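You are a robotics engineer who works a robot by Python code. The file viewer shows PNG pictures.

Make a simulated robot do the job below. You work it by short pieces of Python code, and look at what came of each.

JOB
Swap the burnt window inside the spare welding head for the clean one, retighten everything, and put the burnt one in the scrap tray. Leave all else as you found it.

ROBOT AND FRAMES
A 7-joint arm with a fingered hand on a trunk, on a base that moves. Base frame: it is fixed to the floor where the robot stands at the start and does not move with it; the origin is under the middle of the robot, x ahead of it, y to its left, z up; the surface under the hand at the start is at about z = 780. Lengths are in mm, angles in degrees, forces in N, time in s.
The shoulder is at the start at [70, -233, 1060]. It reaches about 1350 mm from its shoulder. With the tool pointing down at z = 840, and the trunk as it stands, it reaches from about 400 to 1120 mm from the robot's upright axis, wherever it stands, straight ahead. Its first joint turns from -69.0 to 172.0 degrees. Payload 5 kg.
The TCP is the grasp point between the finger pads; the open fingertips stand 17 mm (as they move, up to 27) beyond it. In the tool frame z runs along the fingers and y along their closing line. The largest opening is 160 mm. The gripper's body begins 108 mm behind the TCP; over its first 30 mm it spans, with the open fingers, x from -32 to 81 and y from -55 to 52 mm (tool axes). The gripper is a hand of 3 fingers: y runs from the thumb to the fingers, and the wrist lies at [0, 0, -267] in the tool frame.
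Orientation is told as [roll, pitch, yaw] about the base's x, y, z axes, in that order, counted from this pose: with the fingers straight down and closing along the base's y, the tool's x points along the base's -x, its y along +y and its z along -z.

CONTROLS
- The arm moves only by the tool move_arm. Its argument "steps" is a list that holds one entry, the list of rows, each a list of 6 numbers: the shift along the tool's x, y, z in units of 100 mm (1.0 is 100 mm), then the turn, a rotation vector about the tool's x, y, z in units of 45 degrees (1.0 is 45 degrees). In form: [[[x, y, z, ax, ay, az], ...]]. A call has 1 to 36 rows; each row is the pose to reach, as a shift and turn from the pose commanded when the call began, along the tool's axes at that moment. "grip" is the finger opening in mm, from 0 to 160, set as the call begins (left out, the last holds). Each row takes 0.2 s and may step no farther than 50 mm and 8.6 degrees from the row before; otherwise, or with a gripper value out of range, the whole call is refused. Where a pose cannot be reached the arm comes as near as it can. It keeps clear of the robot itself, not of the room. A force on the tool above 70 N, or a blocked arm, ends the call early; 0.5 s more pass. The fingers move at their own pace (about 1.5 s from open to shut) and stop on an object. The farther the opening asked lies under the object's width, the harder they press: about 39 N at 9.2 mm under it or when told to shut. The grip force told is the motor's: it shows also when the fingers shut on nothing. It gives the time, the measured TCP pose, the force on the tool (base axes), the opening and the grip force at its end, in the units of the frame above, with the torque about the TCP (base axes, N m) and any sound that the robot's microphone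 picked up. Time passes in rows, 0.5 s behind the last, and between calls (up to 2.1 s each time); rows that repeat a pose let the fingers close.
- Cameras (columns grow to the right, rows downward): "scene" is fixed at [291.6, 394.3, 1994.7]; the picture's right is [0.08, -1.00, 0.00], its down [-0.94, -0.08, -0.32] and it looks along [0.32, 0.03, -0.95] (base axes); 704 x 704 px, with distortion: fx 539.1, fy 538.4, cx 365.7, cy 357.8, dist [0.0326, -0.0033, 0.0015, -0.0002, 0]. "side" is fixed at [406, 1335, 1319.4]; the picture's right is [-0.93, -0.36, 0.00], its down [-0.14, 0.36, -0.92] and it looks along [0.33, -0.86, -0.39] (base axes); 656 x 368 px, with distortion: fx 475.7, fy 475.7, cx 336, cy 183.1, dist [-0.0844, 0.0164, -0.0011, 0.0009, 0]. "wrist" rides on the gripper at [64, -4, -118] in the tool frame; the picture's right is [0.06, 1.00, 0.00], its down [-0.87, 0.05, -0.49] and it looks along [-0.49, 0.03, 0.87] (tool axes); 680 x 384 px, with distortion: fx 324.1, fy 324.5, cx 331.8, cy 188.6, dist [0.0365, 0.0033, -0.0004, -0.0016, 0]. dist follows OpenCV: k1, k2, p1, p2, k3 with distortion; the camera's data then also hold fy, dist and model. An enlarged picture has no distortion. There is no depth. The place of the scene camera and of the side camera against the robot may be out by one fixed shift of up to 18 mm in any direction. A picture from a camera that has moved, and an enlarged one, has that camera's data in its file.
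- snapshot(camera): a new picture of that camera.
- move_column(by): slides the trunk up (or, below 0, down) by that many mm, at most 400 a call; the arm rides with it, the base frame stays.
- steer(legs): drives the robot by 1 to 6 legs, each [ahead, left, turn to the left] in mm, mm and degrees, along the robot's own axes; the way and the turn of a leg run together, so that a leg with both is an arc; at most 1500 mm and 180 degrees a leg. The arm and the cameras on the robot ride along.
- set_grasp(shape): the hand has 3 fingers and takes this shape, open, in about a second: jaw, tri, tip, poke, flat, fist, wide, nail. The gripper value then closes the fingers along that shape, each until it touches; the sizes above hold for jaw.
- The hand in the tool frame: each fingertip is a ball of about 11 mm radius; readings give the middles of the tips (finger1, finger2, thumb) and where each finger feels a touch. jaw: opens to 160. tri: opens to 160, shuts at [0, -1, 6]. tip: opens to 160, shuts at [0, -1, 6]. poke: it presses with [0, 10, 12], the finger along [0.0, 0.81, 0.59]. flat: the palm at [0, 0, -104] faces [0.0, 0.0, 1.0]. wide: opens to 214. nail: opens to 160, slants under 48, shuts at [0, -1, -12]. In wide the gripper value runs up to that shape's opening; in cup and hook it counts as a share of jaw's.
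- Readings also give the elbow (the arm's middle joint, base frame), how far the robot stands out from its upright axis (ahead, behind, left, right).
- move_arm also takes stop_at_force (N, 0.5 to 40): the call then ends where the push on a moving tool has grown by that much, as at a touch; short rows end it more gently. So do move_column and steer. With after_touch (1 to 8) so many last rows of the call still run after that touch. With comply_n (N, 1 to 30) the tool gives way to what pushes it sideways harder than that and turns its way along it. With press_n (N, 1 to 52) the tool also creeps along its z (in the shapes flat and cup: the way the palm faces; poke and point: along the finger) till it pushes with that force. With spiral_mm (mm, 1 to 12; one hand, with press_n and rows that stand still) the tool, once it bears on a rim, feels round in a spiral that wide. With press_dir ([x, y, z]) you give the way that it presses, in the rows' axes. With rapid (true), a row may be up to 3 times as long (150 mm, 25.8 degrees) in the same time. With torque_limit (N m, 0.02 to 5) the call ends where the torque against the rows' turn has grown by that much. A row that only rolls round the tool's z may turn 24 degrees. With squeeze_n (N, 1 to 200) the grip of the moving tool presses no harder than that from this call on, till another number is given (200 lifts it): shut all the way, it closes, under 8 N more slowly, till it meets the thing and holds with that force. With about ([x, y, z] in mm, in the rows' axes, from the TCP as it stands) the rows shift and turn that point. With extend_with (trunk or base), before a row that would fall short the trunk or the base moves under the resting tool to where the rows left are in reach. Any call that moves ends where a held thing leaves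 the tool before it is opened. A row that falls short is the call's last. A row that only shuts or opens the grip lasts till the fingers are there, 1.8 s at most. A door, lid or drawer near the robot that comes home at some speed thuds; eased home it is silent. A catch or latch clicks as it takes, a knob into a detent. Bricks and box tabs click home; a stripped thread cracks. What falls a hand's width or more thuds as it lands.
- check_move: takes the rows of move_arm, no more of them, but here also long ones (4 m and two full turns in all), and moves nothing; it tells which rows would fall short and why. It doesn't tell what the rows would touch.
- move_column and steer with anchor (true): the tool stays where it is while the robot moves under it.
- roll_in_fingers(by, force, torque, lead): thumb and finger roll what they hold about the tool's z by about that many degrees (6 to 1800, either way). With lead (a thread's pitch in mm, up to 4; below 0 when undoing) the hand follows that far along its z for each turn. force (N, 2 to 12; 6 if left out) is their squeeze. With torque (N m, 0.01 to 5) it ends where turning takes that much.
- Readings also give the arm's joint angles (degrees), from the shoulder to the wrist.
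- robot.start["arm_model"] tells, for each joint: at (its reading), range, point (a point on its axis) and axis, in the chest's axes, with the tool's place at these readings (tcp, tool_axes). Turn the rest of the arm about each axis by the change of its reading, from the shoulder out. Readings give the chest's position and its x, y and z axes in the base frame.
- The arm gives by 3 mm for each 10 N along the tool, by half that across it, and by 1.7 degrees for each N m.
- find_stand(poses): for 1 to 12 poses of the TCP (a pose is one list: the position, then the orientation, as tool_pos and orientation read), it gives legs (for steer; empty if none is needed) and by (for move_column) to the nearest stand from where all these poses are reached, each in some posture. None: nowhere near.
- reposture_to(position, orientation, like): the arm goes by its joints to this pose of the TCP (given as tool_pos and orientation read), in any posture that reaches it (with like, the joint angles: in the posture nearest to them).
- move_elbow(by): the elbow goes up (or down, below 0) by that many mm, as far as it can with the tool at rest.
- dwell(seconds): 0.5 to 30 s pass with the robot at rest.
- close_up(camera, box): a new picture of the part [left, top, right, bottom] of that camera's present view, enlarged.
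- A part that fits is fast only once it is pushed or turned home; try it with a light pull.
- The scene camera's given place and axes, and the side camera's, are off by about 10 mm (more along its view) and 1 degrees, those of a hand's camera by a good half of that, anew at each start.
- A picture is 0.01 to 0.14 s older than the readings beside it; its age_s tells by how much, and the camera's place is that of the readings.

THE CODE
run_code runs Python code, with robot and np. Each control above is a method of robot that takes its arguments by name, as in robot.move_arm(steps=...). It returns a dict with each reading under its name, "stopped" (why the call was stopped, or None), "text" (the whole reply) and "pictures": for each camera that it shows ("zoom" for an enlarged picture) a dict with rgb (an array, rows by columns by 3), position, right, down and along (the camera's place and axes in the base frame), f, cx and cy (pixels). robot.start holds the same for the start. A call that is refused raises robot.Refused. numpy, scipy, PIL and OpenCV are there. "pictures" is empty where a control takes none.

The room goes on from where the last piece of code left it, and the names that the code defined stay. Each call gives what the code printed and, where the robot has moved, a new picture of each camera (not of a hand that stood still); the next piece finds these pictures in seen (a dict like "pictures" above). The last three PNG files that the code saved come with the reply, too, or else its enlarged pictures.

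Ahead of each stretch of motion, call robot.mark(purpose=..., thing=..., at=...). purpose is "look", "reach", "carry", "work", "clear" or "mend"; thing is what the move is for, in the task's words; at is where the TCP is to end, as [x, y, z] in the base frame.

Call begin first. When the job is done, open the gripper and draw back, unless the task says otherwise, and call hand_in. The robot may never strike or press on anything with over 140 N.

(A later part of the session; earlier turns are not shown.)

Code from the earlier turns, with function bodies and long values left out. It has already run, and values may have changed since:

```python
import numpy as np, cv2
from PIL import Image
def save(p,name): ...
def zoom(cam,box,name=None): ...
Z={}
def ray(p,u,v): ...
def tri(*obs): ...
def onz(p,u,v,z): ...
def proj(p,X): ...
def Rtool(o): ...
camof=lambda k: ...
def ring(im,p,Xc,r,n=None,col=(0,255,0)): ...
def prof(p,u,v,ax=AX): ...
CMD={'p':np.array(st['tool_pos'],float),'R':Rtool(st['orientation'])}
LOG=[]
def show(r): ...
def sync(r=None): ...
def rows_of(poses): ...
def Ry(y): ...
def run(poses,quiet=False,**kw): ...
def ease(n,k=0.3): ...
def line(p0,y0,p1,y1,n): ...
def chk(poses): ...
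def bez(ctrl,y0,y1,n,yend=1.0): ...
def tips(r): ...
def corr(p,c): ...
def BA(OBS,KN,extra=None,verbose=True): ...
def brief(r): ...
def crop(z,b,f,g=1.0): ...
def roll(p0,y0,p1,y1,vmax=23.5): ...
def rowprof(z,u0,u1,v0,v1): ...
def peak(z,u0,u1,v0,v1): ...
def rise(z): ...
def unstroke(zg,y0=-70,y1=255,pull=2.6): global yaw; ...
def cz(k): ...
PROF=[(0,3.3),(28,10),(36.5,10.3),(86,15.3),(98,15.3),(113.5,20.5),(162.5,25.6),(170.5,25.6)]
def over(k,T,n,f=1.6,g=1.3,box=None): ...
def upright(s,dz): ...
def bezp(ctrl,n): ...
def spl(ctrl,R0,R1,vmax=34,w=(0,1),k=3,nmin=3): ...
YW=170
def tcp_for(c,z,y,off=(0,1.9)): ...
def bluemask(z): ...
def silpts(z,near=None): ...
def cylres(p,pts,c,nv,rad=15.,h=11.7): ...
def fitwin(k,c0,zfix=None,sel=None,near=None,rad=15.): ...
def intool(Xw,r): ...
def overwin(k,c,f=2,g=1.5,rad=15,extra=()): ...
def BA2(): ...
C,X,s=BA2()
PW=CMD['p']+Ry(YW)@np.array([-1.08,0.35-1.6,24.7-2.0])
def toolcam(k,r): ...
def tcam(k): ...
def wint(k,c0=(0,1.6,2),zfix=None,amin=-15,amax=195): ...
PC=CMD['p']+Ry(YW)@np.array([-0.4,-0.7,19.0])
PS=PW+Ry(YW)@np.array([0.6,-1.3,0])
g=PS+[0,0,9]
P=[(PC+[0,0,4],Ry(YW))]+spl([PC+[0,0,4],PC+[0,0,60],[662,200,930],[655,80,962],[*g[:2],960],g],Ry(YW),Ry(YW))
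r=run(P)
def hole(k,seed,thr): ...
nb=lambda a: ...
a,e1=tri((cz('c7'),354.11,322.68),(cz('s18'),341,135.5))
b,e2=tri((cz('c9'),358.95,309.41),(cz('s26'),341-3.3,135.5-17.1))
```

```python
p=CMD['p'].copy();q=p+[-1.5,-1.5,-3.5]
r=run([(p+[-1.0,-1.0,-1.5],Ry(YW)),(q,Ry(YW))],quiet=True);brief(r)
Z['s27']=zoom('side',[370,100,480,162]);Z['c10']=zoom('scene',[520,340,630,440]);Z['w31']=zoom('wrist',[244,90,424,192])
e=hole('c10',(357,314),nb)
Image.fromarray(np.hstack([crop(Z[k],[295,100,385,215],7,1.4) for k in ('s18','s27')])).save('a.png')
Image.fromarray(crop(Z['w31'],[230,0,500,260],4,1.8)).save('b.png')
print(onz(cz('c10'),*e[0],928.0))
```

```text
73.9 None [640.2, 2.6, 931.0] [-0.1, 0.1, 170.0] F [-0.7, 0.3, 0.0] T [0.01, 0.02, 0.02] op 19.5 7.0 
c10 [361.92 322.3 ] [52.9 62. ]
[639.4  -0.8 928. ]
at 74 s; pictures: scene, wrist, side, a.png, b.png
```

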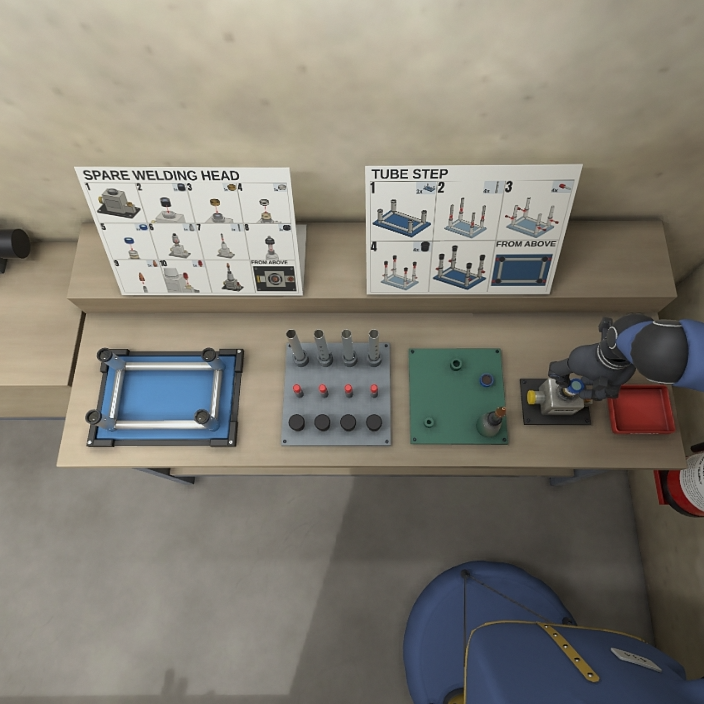

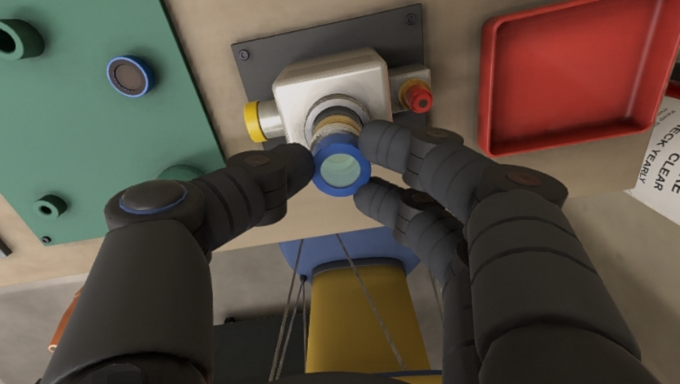

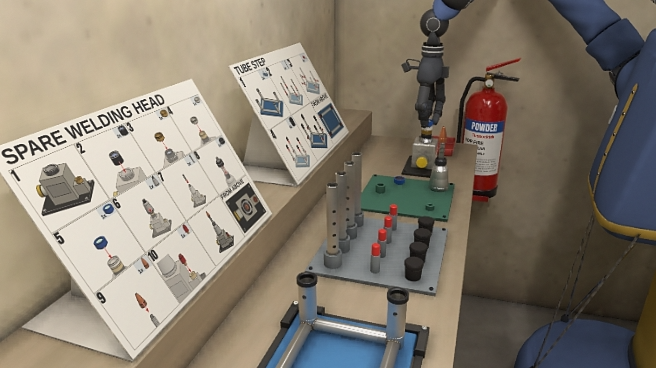

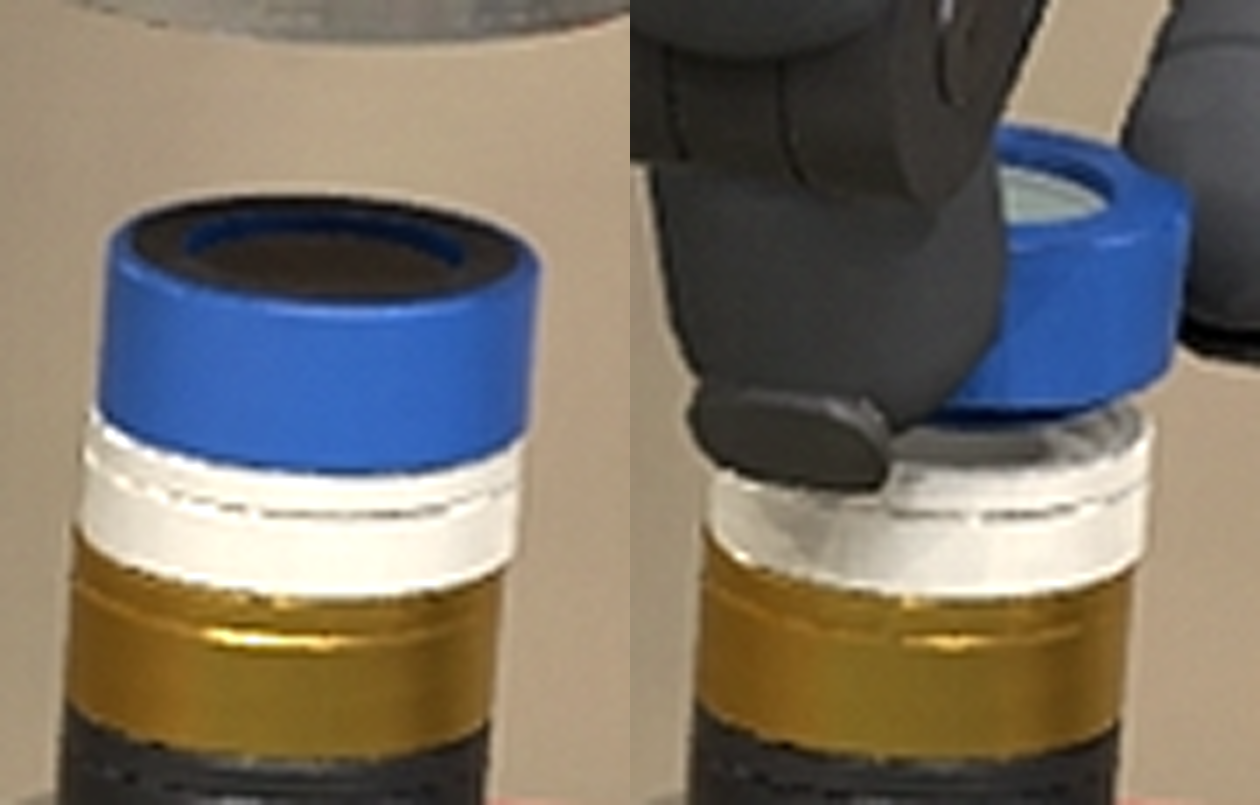

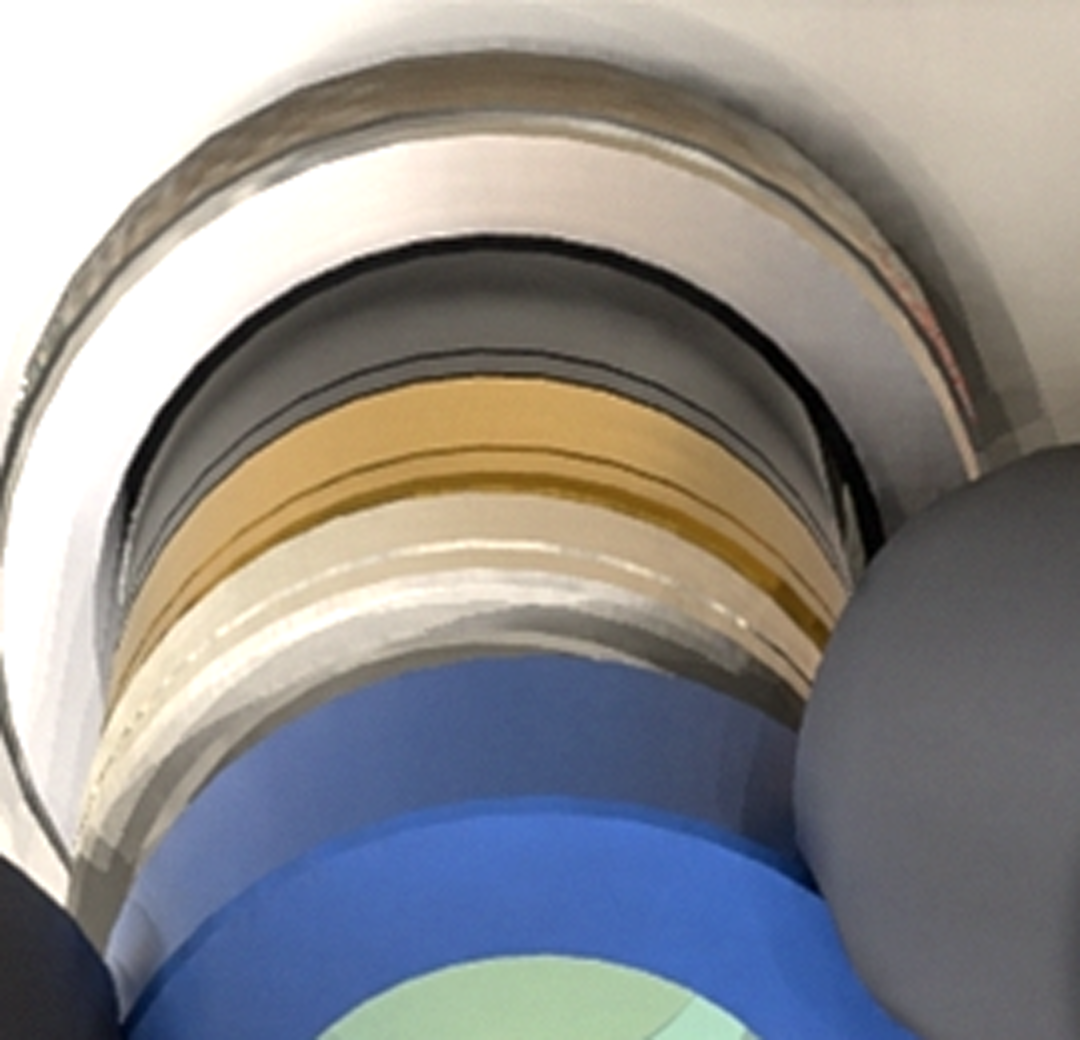

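```python
def winpos(tag):
    Z['s'+tag]=zoom('side',[370,100,480,162]);Z['c'+tag]=zoom('scene',[520,340,630,440]);Z['w'+tag]=zoom('wrist',[244,90,424,192])
    e=hole('c'+tag,(358,320),nb)
    Image.fromarray(np.hstack([crop(Z[k],[295,100,385,215],7,1.4) for k in ('s18','s'+tag)])).save('a.png')
    Image.fromarray(crop(Z['w'+tag],[210,0,500,260],4,1.8)).save('b.png')
    return e[0]
uv=winpos('x1');print(onz(cz('cx1'),*uv,927.3),Z['wx1']['position'],Z['w31']['position'],Z['w29']['position'])
for l in LOG[-3:]: print(l['chest position'],l['chest axes'],l['joint angles'])
```

```text
cx1 [361.91 322.33] [52.9 62. ]
[639.6  -1.  927.3] [ 705.9   -3.4 1048.9] [ 705.9   -3.4 1048.9] [ 707.2   -2.9 1053.5]
[4.4, -0.1, 1059.7] [[1.0, 0.0, -0.0044], [0.0, 1.0, 0.0006], [0.0044, -0.0006, 1.0]] [123.0, -6.9, -117.3, 95.1, -55.8, 29.5, -66.9]
[4.6, -2.1, 1060.5] [[1.0, -0.0001, -0.0042], [0.0001, 1.0, 0.0023], [0.0042, -0.0023, 1.0]] [135.7, 17.9, -119.0, 114.4, -60.2, 33.6, -75.7]
[4.5, -2.2, 1060.8] [[1.0, 0.0, -0.004], [0.0, 1.0, 0.0024], [0.004, -0.0024, 1.0]] [135.8, 17.9, -119.6, 115.0, -59.5, 33.2, -75.2]
at 74 s; pictures: a.png, b.png
```

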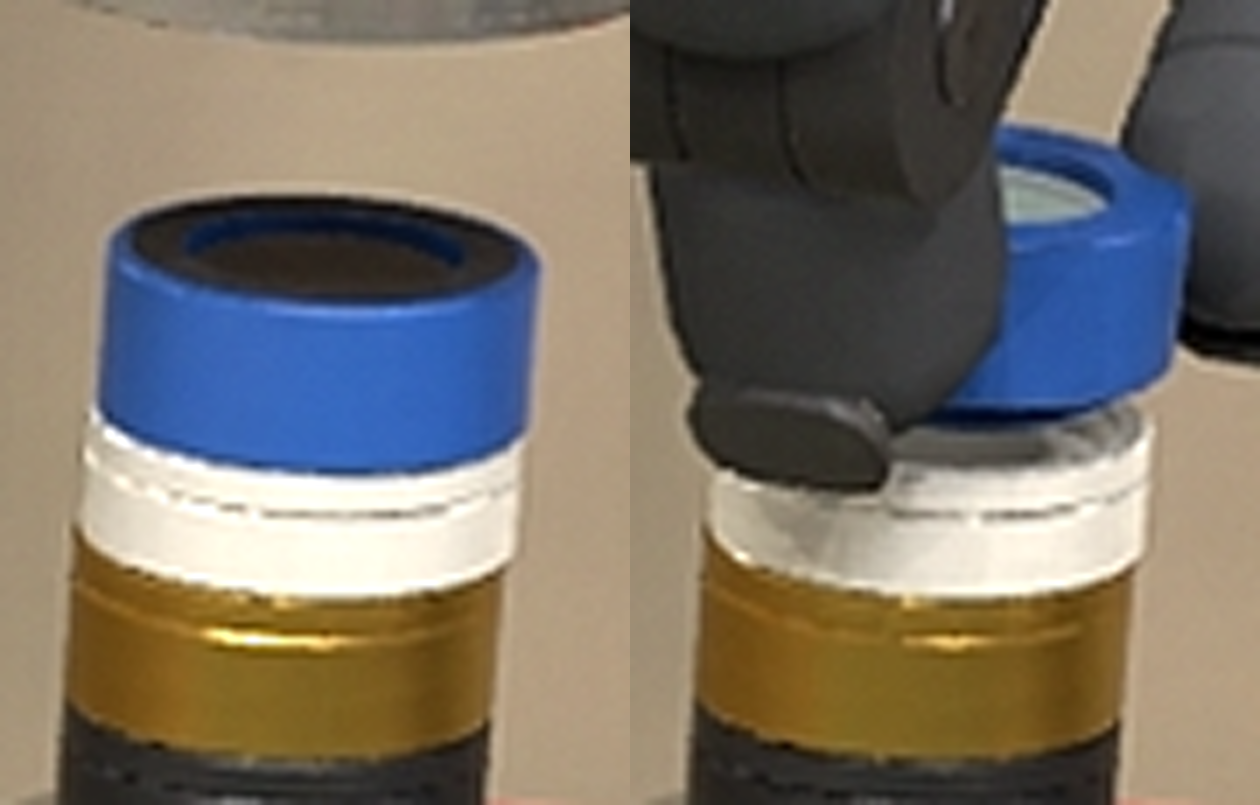

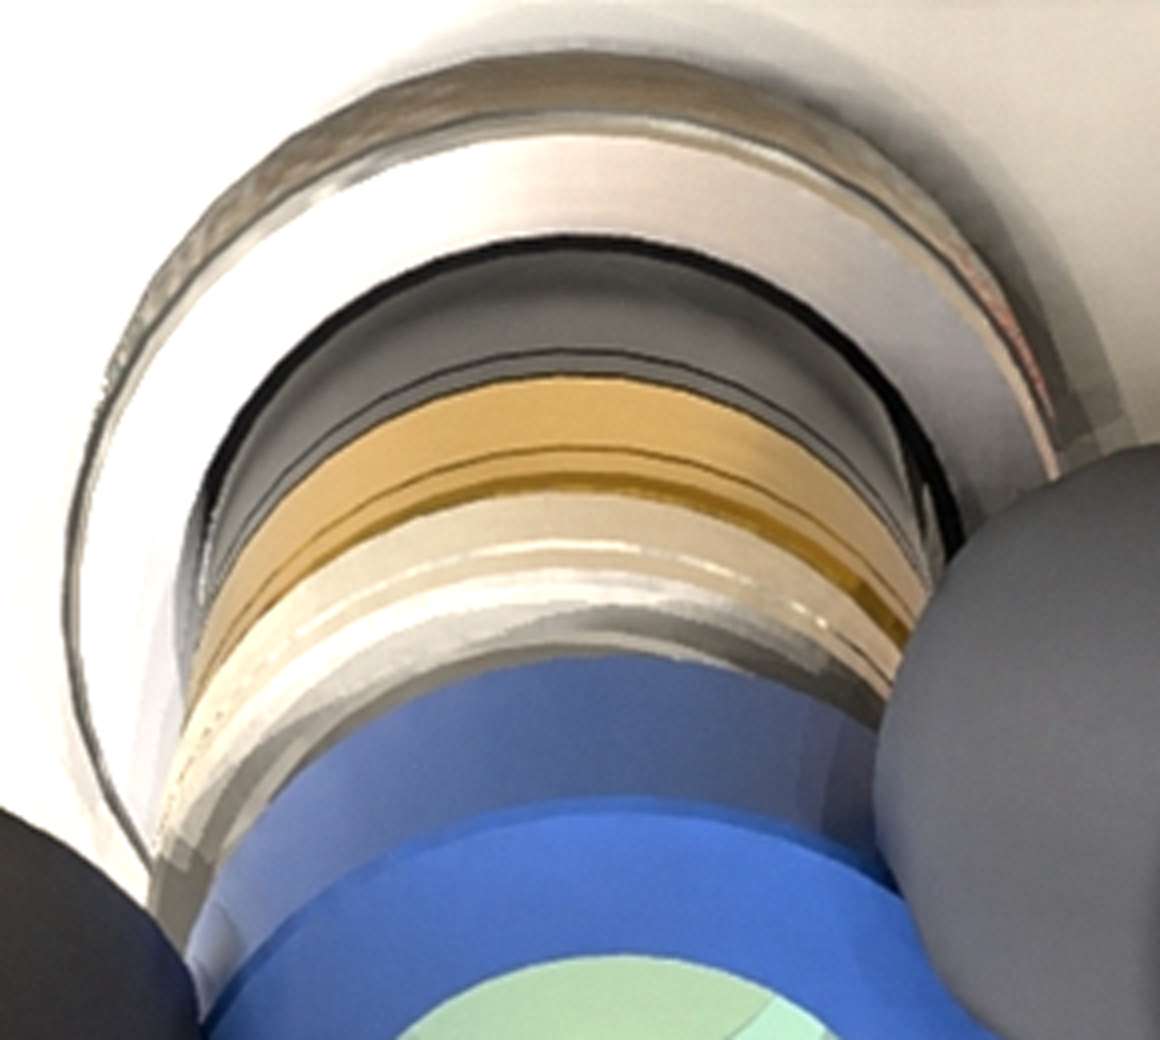

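```python
p=CMD['p'].copy()
r=run([(p+[1.2,0.9,-0.6],Ry(YW))],quiet=True);brief(r)
uv=winpos('x2');print(onz(cz('cx2'),*uv,926.7))
```

```text
74.3 None [641.7, 4.0, 929.7] [-0.1, 0.1, 170.0] F [0.1, -0.7, -1.2] T [-0.01, 0.0, -0.03] op 19.5 6.8 
cx2 [358.25 319.44] [52.8 62.1]
[640.6  -0.1 926.7]
at 74 s; pictures: scene, wrist, side, a.png, b.png
```

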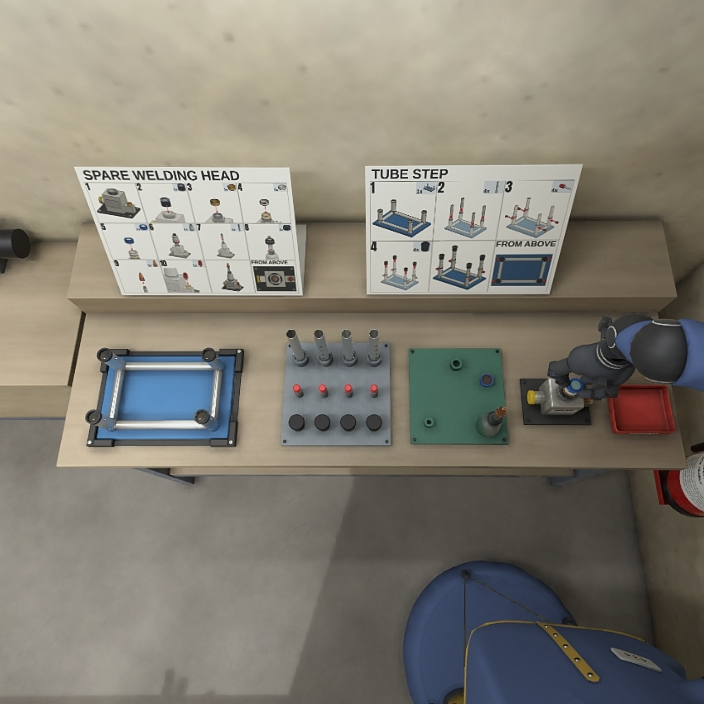

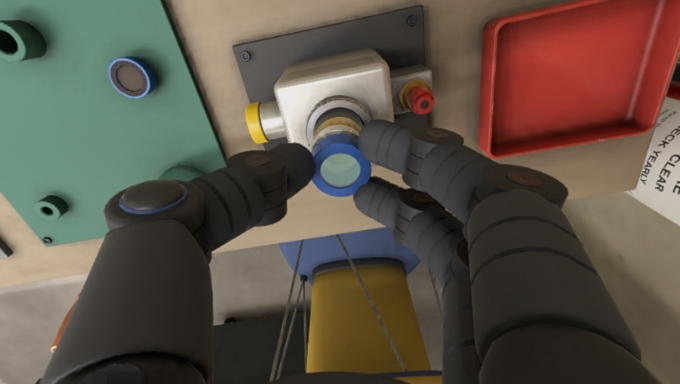

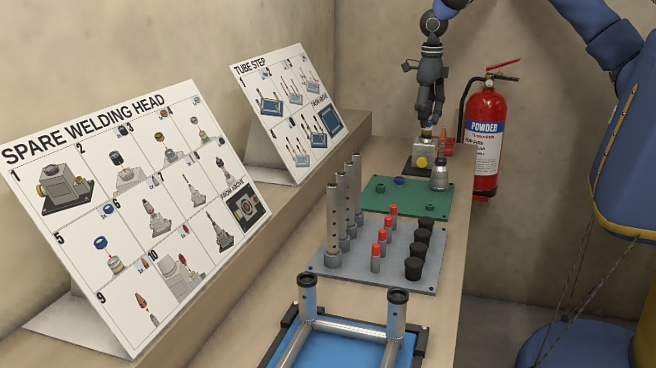

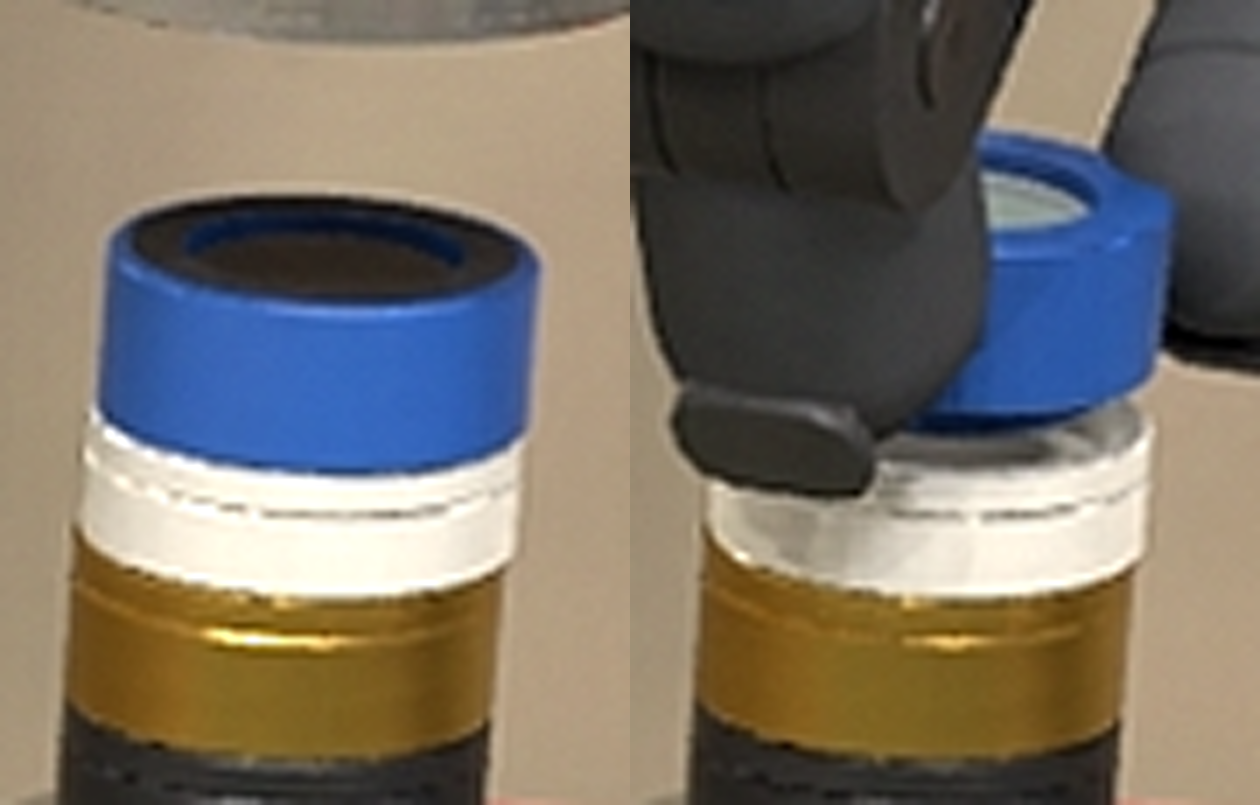

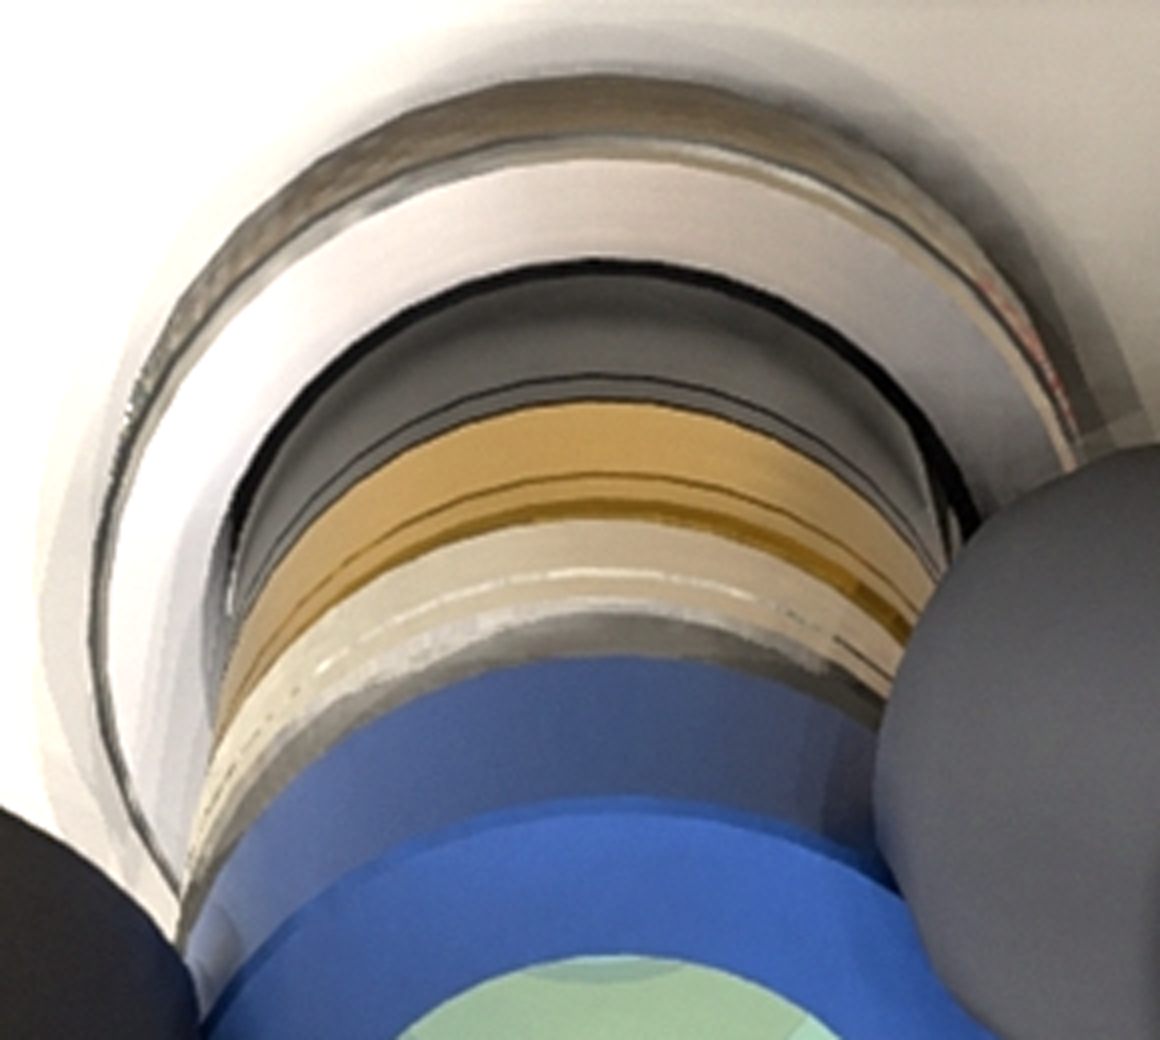

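```python
p=CMD['p'].copy()
robot.mark(purpose='work',thing='clean window',at=list(p+[.5,0,-4.5]))
r=run([(p+[0.5,0.1,-d],Ry(YW)) for d in (1.2,2.4,3.4,4.2,4.9)],stop_at_force=2.5)
uv=winpos('x3');print(onz(cz('cx3'),*uv,922.8))
```

```text
{'t': 75.6, 'stopped': None, 'tool_pos': [642.6, 2.3, 925.1], 'orientation': [-0.1, 0.1, 170.0], 'force': [0.9, 0.3, 1.9], 'torque': [0.01, 0.02, 0.02], 'opening': 19.5, 'grasp_force': 6.9, 'fingertips': [[15.0, 21.2, 6.2], [-14.3, 21.6, 6.3], [0.1, -20.4, 5.3]], 'joint angles': [135.4, 17.8, -119.7, 115.0, -59.4, 32.8, -75.2]}
   touch: [[9.9, 15.1, 6.1], [-11.2, 15.1, 5.9], [-0.1, -10.3, 5.1]] | joints allow a turn about the tool's z of: [250.0, -100.0]
cx3 [353.78 321.52] [51.3 61.7]
[641.1  -0.1 922.8]
at 76 s; pictures: scene, wrist, side, a.png, b.png
```

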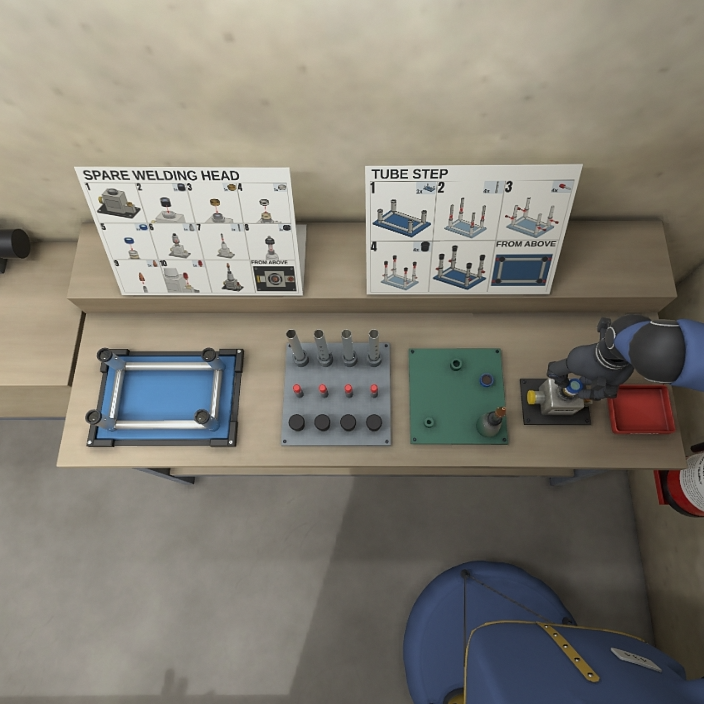

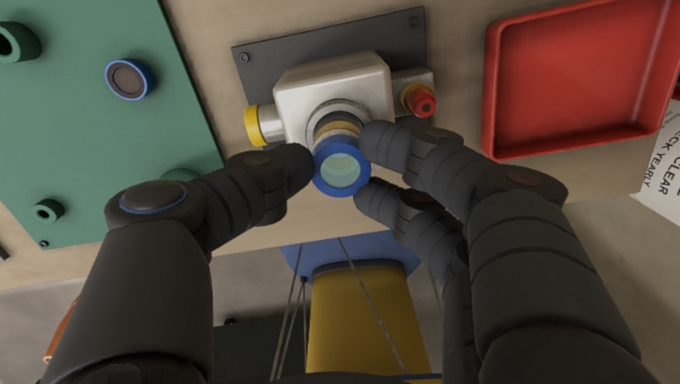

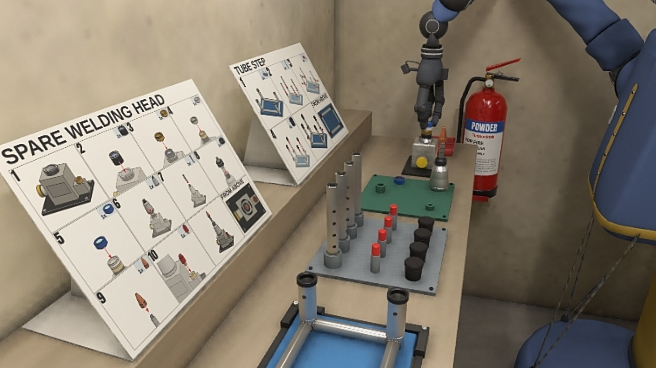

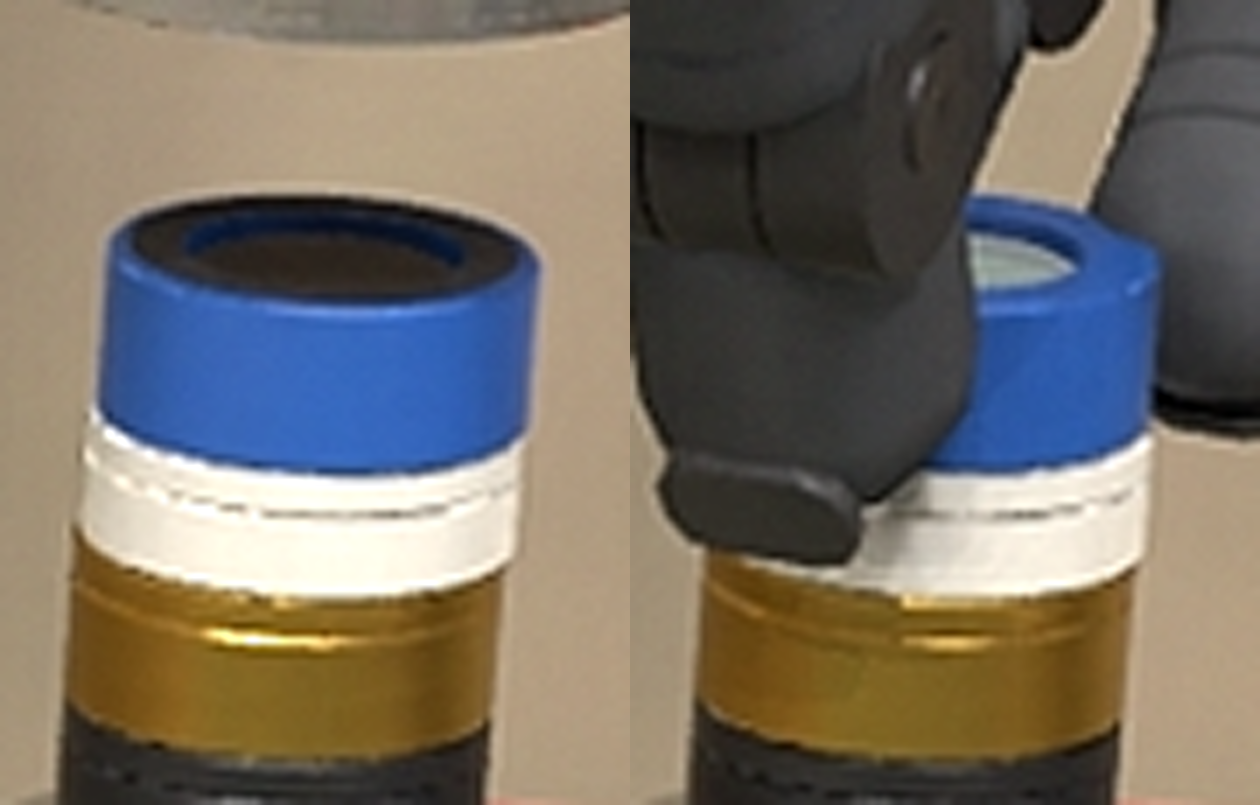

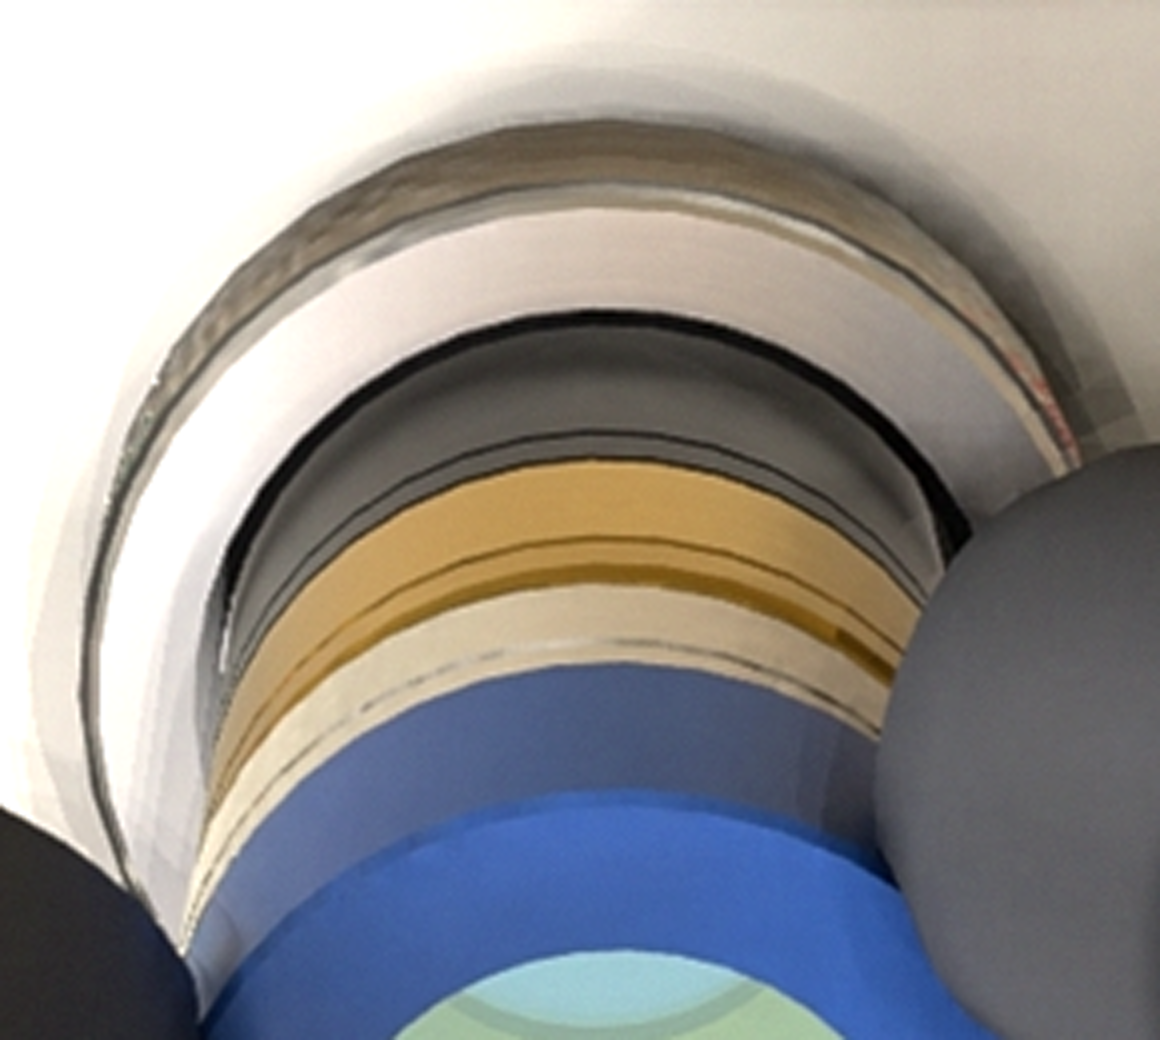

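```python
p=CMD['p'].copy()+[1.0,-0.8,0.3]
r=run([(p,Ry(YW))],quiet=True);brief(r)
uv=winpos('x4');print(onz(cz('cx4'),*uv,922.8))
robot.mark(purpose='clear',thing='clean window',at=list(p+[0,0,30]))
r=run([(p,Ry(YW))]*2,grip=46,quiet=True);brief(r)
uv=winpos('x5');print(onz(cz('cx5'),*uv,922.8))
```

```text
76.1 None [643.0, 2.0, 926.1] [-0.1, 0.1, 170.0] F [0.5, -0.2, 1.5] T [-0.01, 0.02, -0.03] op 19.5 6.9 
cx4 [356.89 319.29] [51.3 61.9]
[641.9  -1.1 922.8]
77.8 None [643.0, 2.0, 925.9] [-0.1, 0.1, 170.0] F [-0.5, 0.4, 0.1] T [0.0, -0.01, 0.01] op 44.3 0.1 
cx5 [355.52 318.63] [50.9 61.5]
[642.1  -0.6 922.8]
at 78 s; pictures: scene, wrist, side, a.png, b.png
```

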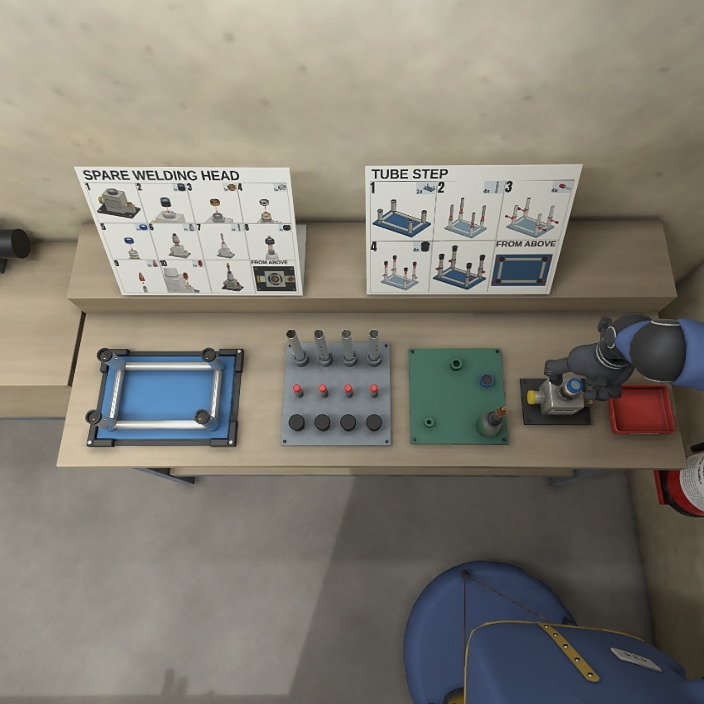

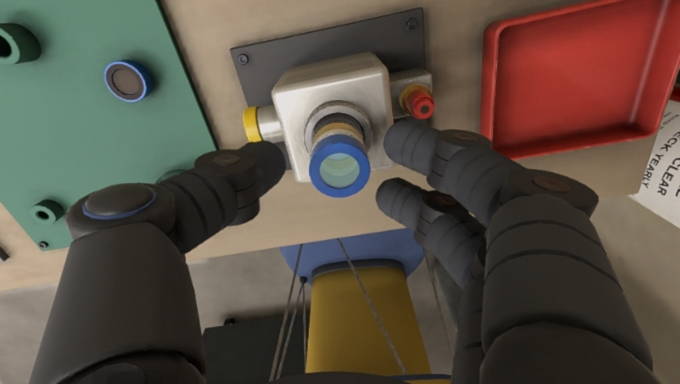

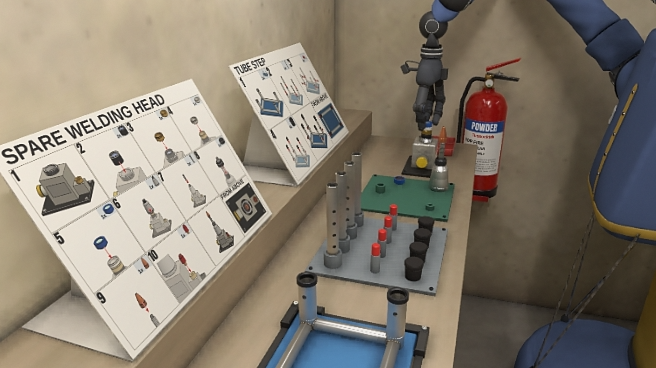

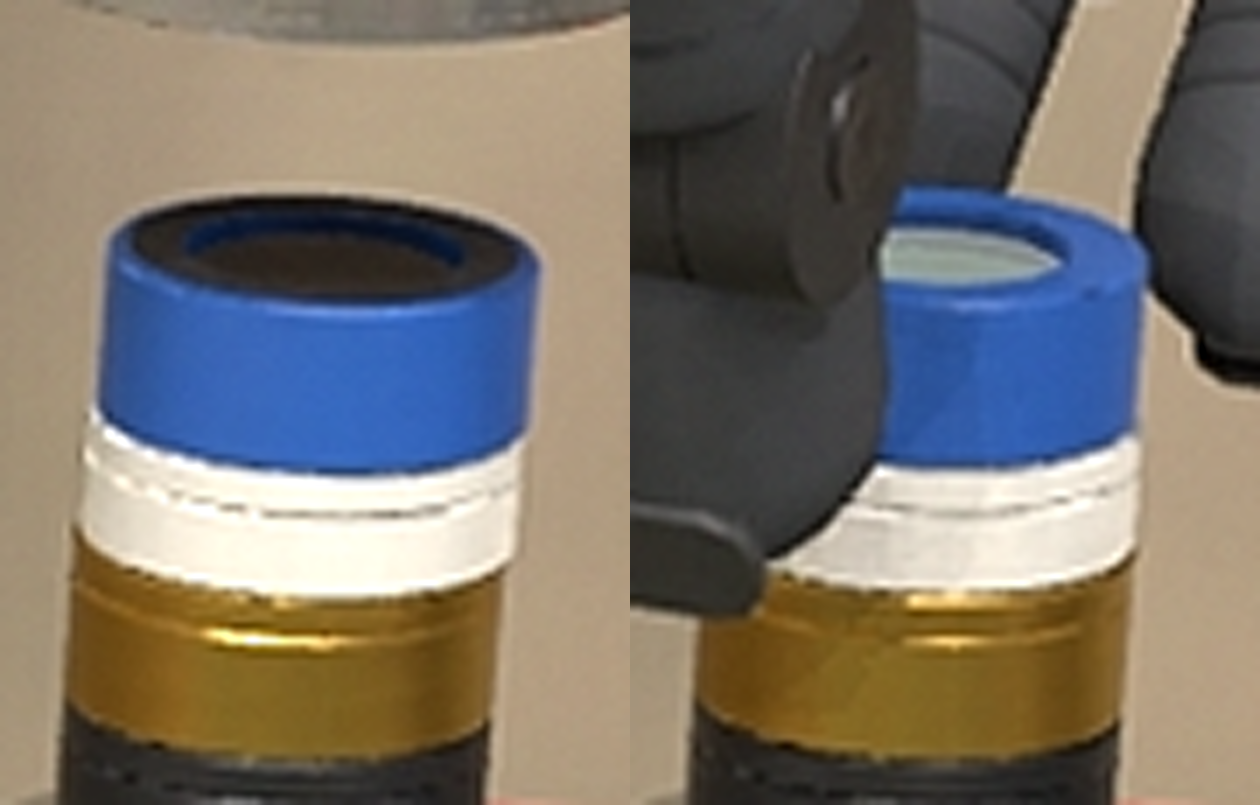

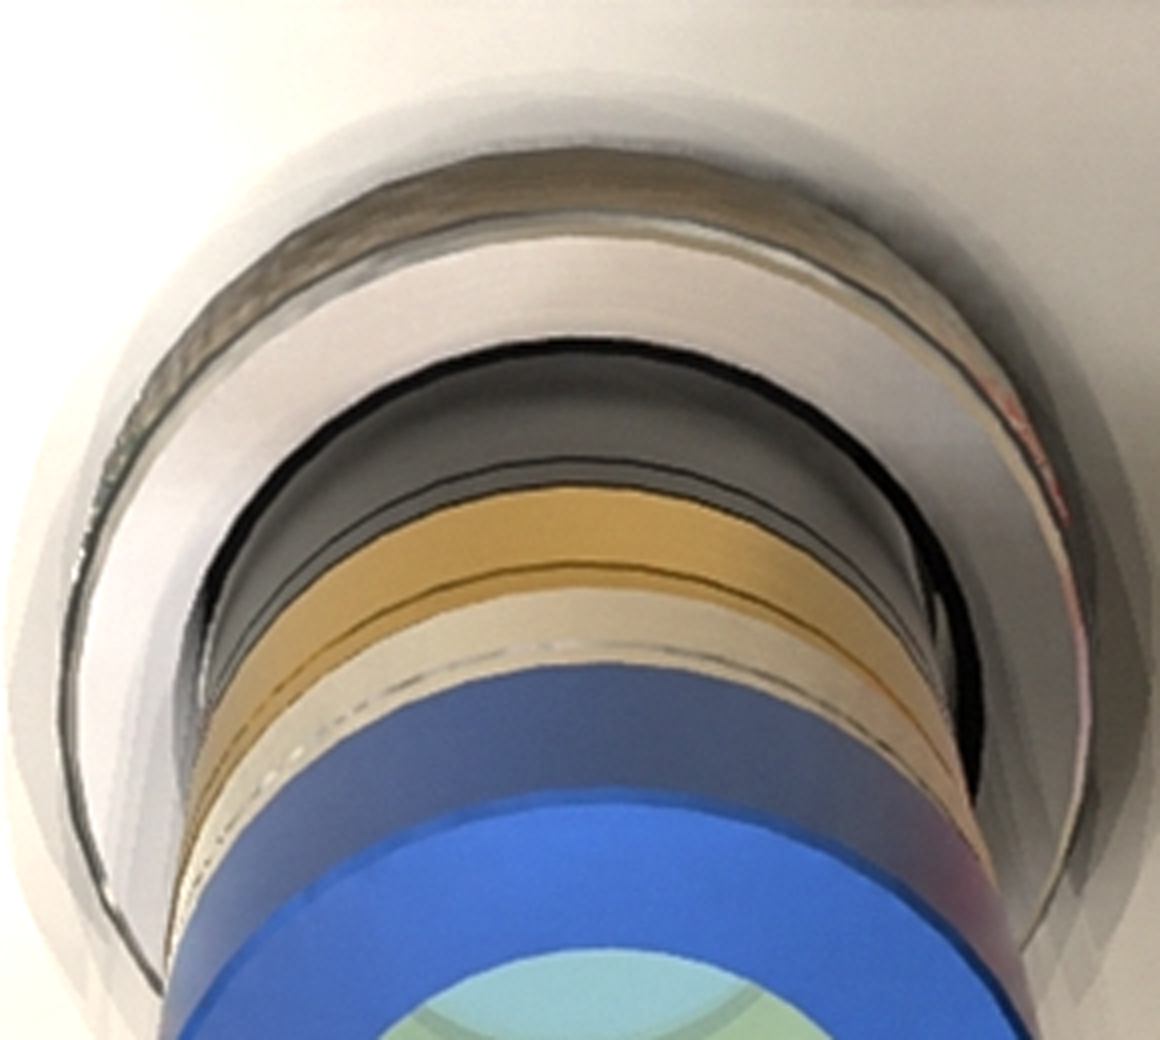

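```python
CMD['p']=np.array([643.0,2.2,925.6])   # mean of the last readings
Y2=252
CN=X['ctip'][:2].copy()
g=tcp_for(CN,871.3,Y2,off=(-0.5,2.0));p=CMD['p'].copy()
P=spl([p,p+[0,0,35],[630,25,995],[590,110,1010],[*g[:2],1008],[*g[:2],985],[*g[:2],930],g],Ry(YW),Ry(Y2),w=(0.08,0.8),vmax=32)
print(np.round([q[0] for q in P]));chk(P)
robot.mark(purpose='reach',thing='cone of the spare welding head',at=list(g))
r=run(P);R12=r
Z['w32']=zoom('wrist',[180,60,500,240],'a.png')
Z['w33']=zoom('wrist',[180,200,500,384],'b.png')
Z['s28']=zoom('side',[375,110,485,205],'c.png')
```

```text
[[ 643.    2.  933.]
 [ 642.    4.  949.]
 [ 637.   13.  971.]
 [ 628.   30.  987.]
 [ 618.   50.  996.]
 [ 608.   72. 1002.]
 [ 598.   94. 1006.]
 [ 587.  116. 1008.]
 [ 577.  138. 1007.]
 [ 570.  154.  993.]
 [ 570.  154.  968.]
 [ 570.  154.  944.]
 [ 570.  154.  919.]
 [ 570.  154.  895.]
 [ 570.  154.  879.]
 [ 570.  154.  871.]]
every row is in reach
fingertips at the last pose, as now bent (base frame): [[606.0, 158.0, 864.0], [598.0, 129.0, 863.0], [537.0, 165.0, 865.0]]
{'t': 81.4, 'stopped': None, 'tool_pos': [569.2, 155.0, 871.4], 'orientation': [0.0, -0.3, -108.3], 'force': [-0.8, -0.5, 0.2], 'torque': [-0.01, 0.02, 0.0], 'opening': 44.3, 'grasp_force': 0.0, 'fingertips': [[14.9, 32.8, 6.0], [-15.1, 33.8, 6.4], [0.3, -34.5, 4.5]], 'joint angles': [136.3, 1.4, -119.4, 115.0, -46.0, 31.3, -138.2]}
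   joints allow a turn about the tool's z of: [310.0, -40.0]
at 81 s; pictures: scene, wrist, side, a.png, b.png, c.png
```

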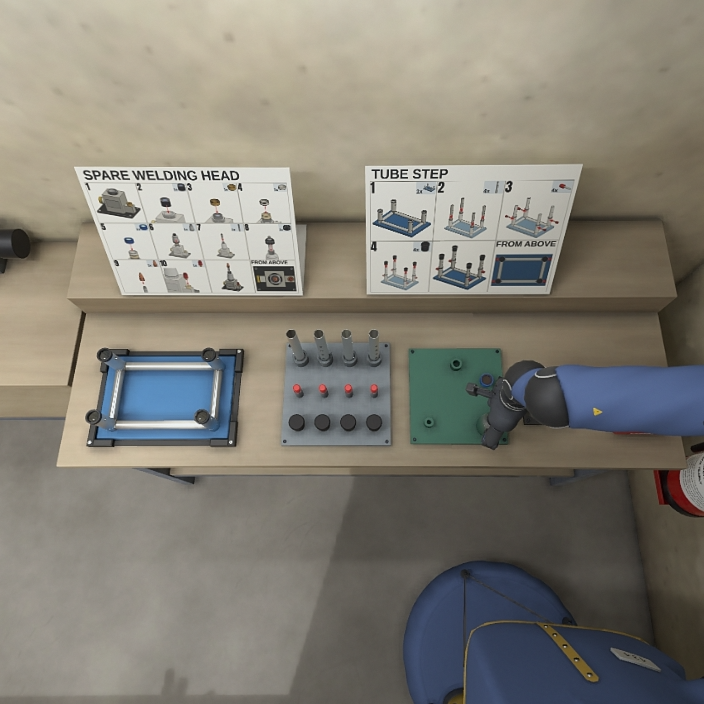

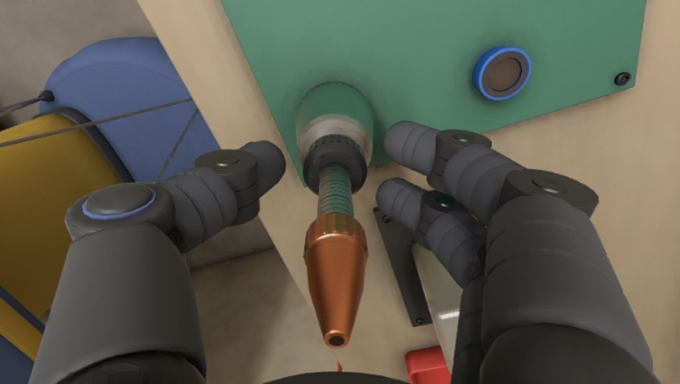

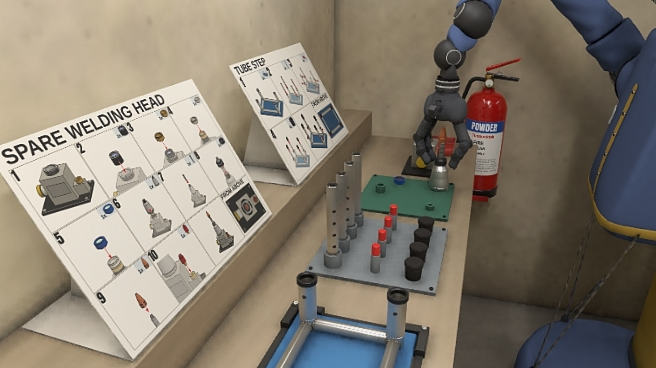

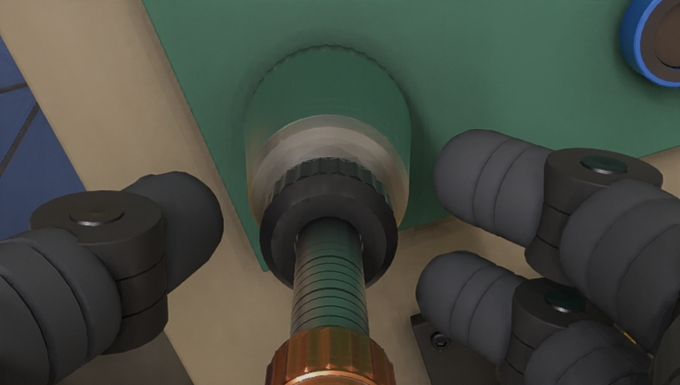

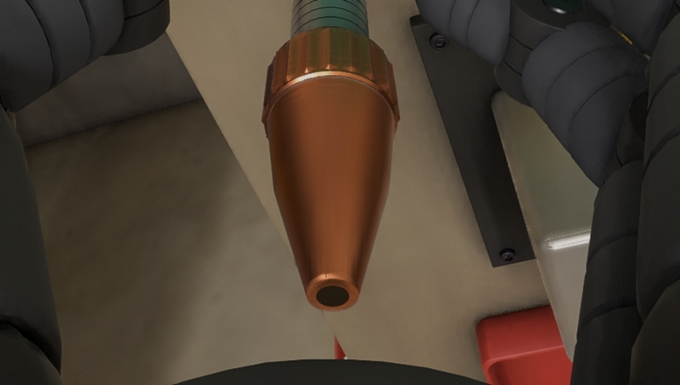

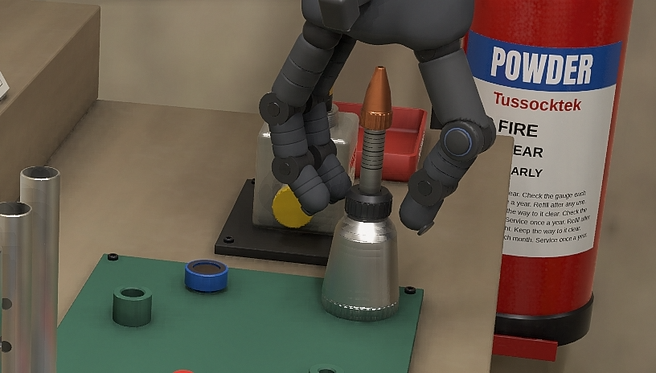

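```python
def tz(k,u,v,z):
    o,d=ray(tcam(k),u,v);return (o+d*(z-o[2])/d[2]).round(2)
print('tip',tz('w33',332,295,-87.2),'nut',tz('w32',329,233,-1.0),'shoulder',tz('w32',329,190,26.3))
def overt(k,T,n,f=2.5,g=1.4,box=None):
    p=tcam(k);im=np.clip(Z[k]['rgb']*g,0,255).astype(np.uint8)
    im=cv2.resize(im,None,fx=f,fy=f,interpolation=cv2.INTER_CUBIC)
    q=dict(p);q['f']=p['f']*f;q['cx']=(p['cx']+.5)*f-.5;q['cy']=(p['cy']+.5)*f-.5
    n=np.array(n,float);a=np.cross(n,[1,0.1,0]);a/=np.linalg.norm(a);b=np.cross(n,a)
    for d,rr in PROF:
        for t in np.linspace(0,2*np.pi,60,endpoint=False):
            u,v=proj(q,np.array(T)-n*d+rr*(np.cos(t)*a+np.sin(t)*b));cv2.circle(im,(int(round(u)),int(round(v))),1,(0,255,0),-1)
    if box: im=im[int(box[1]*f):int(box[3]*f),int(box[0]*f):int(box[2]*f)]
    return im
T0=tz('w33',332,295,-87.2)
Image.fromarray(overt('w32',T0,[0,0,-1],box=[200,0,480,385])).save('a.png')
```

```text
tip [ -2.15   1.52 -87.2 ] nut [ 2.08  1.58 -1.  ] shoulder [ 0.84  1.88 26.3 ]
at 81 s; pictures: a.png
```

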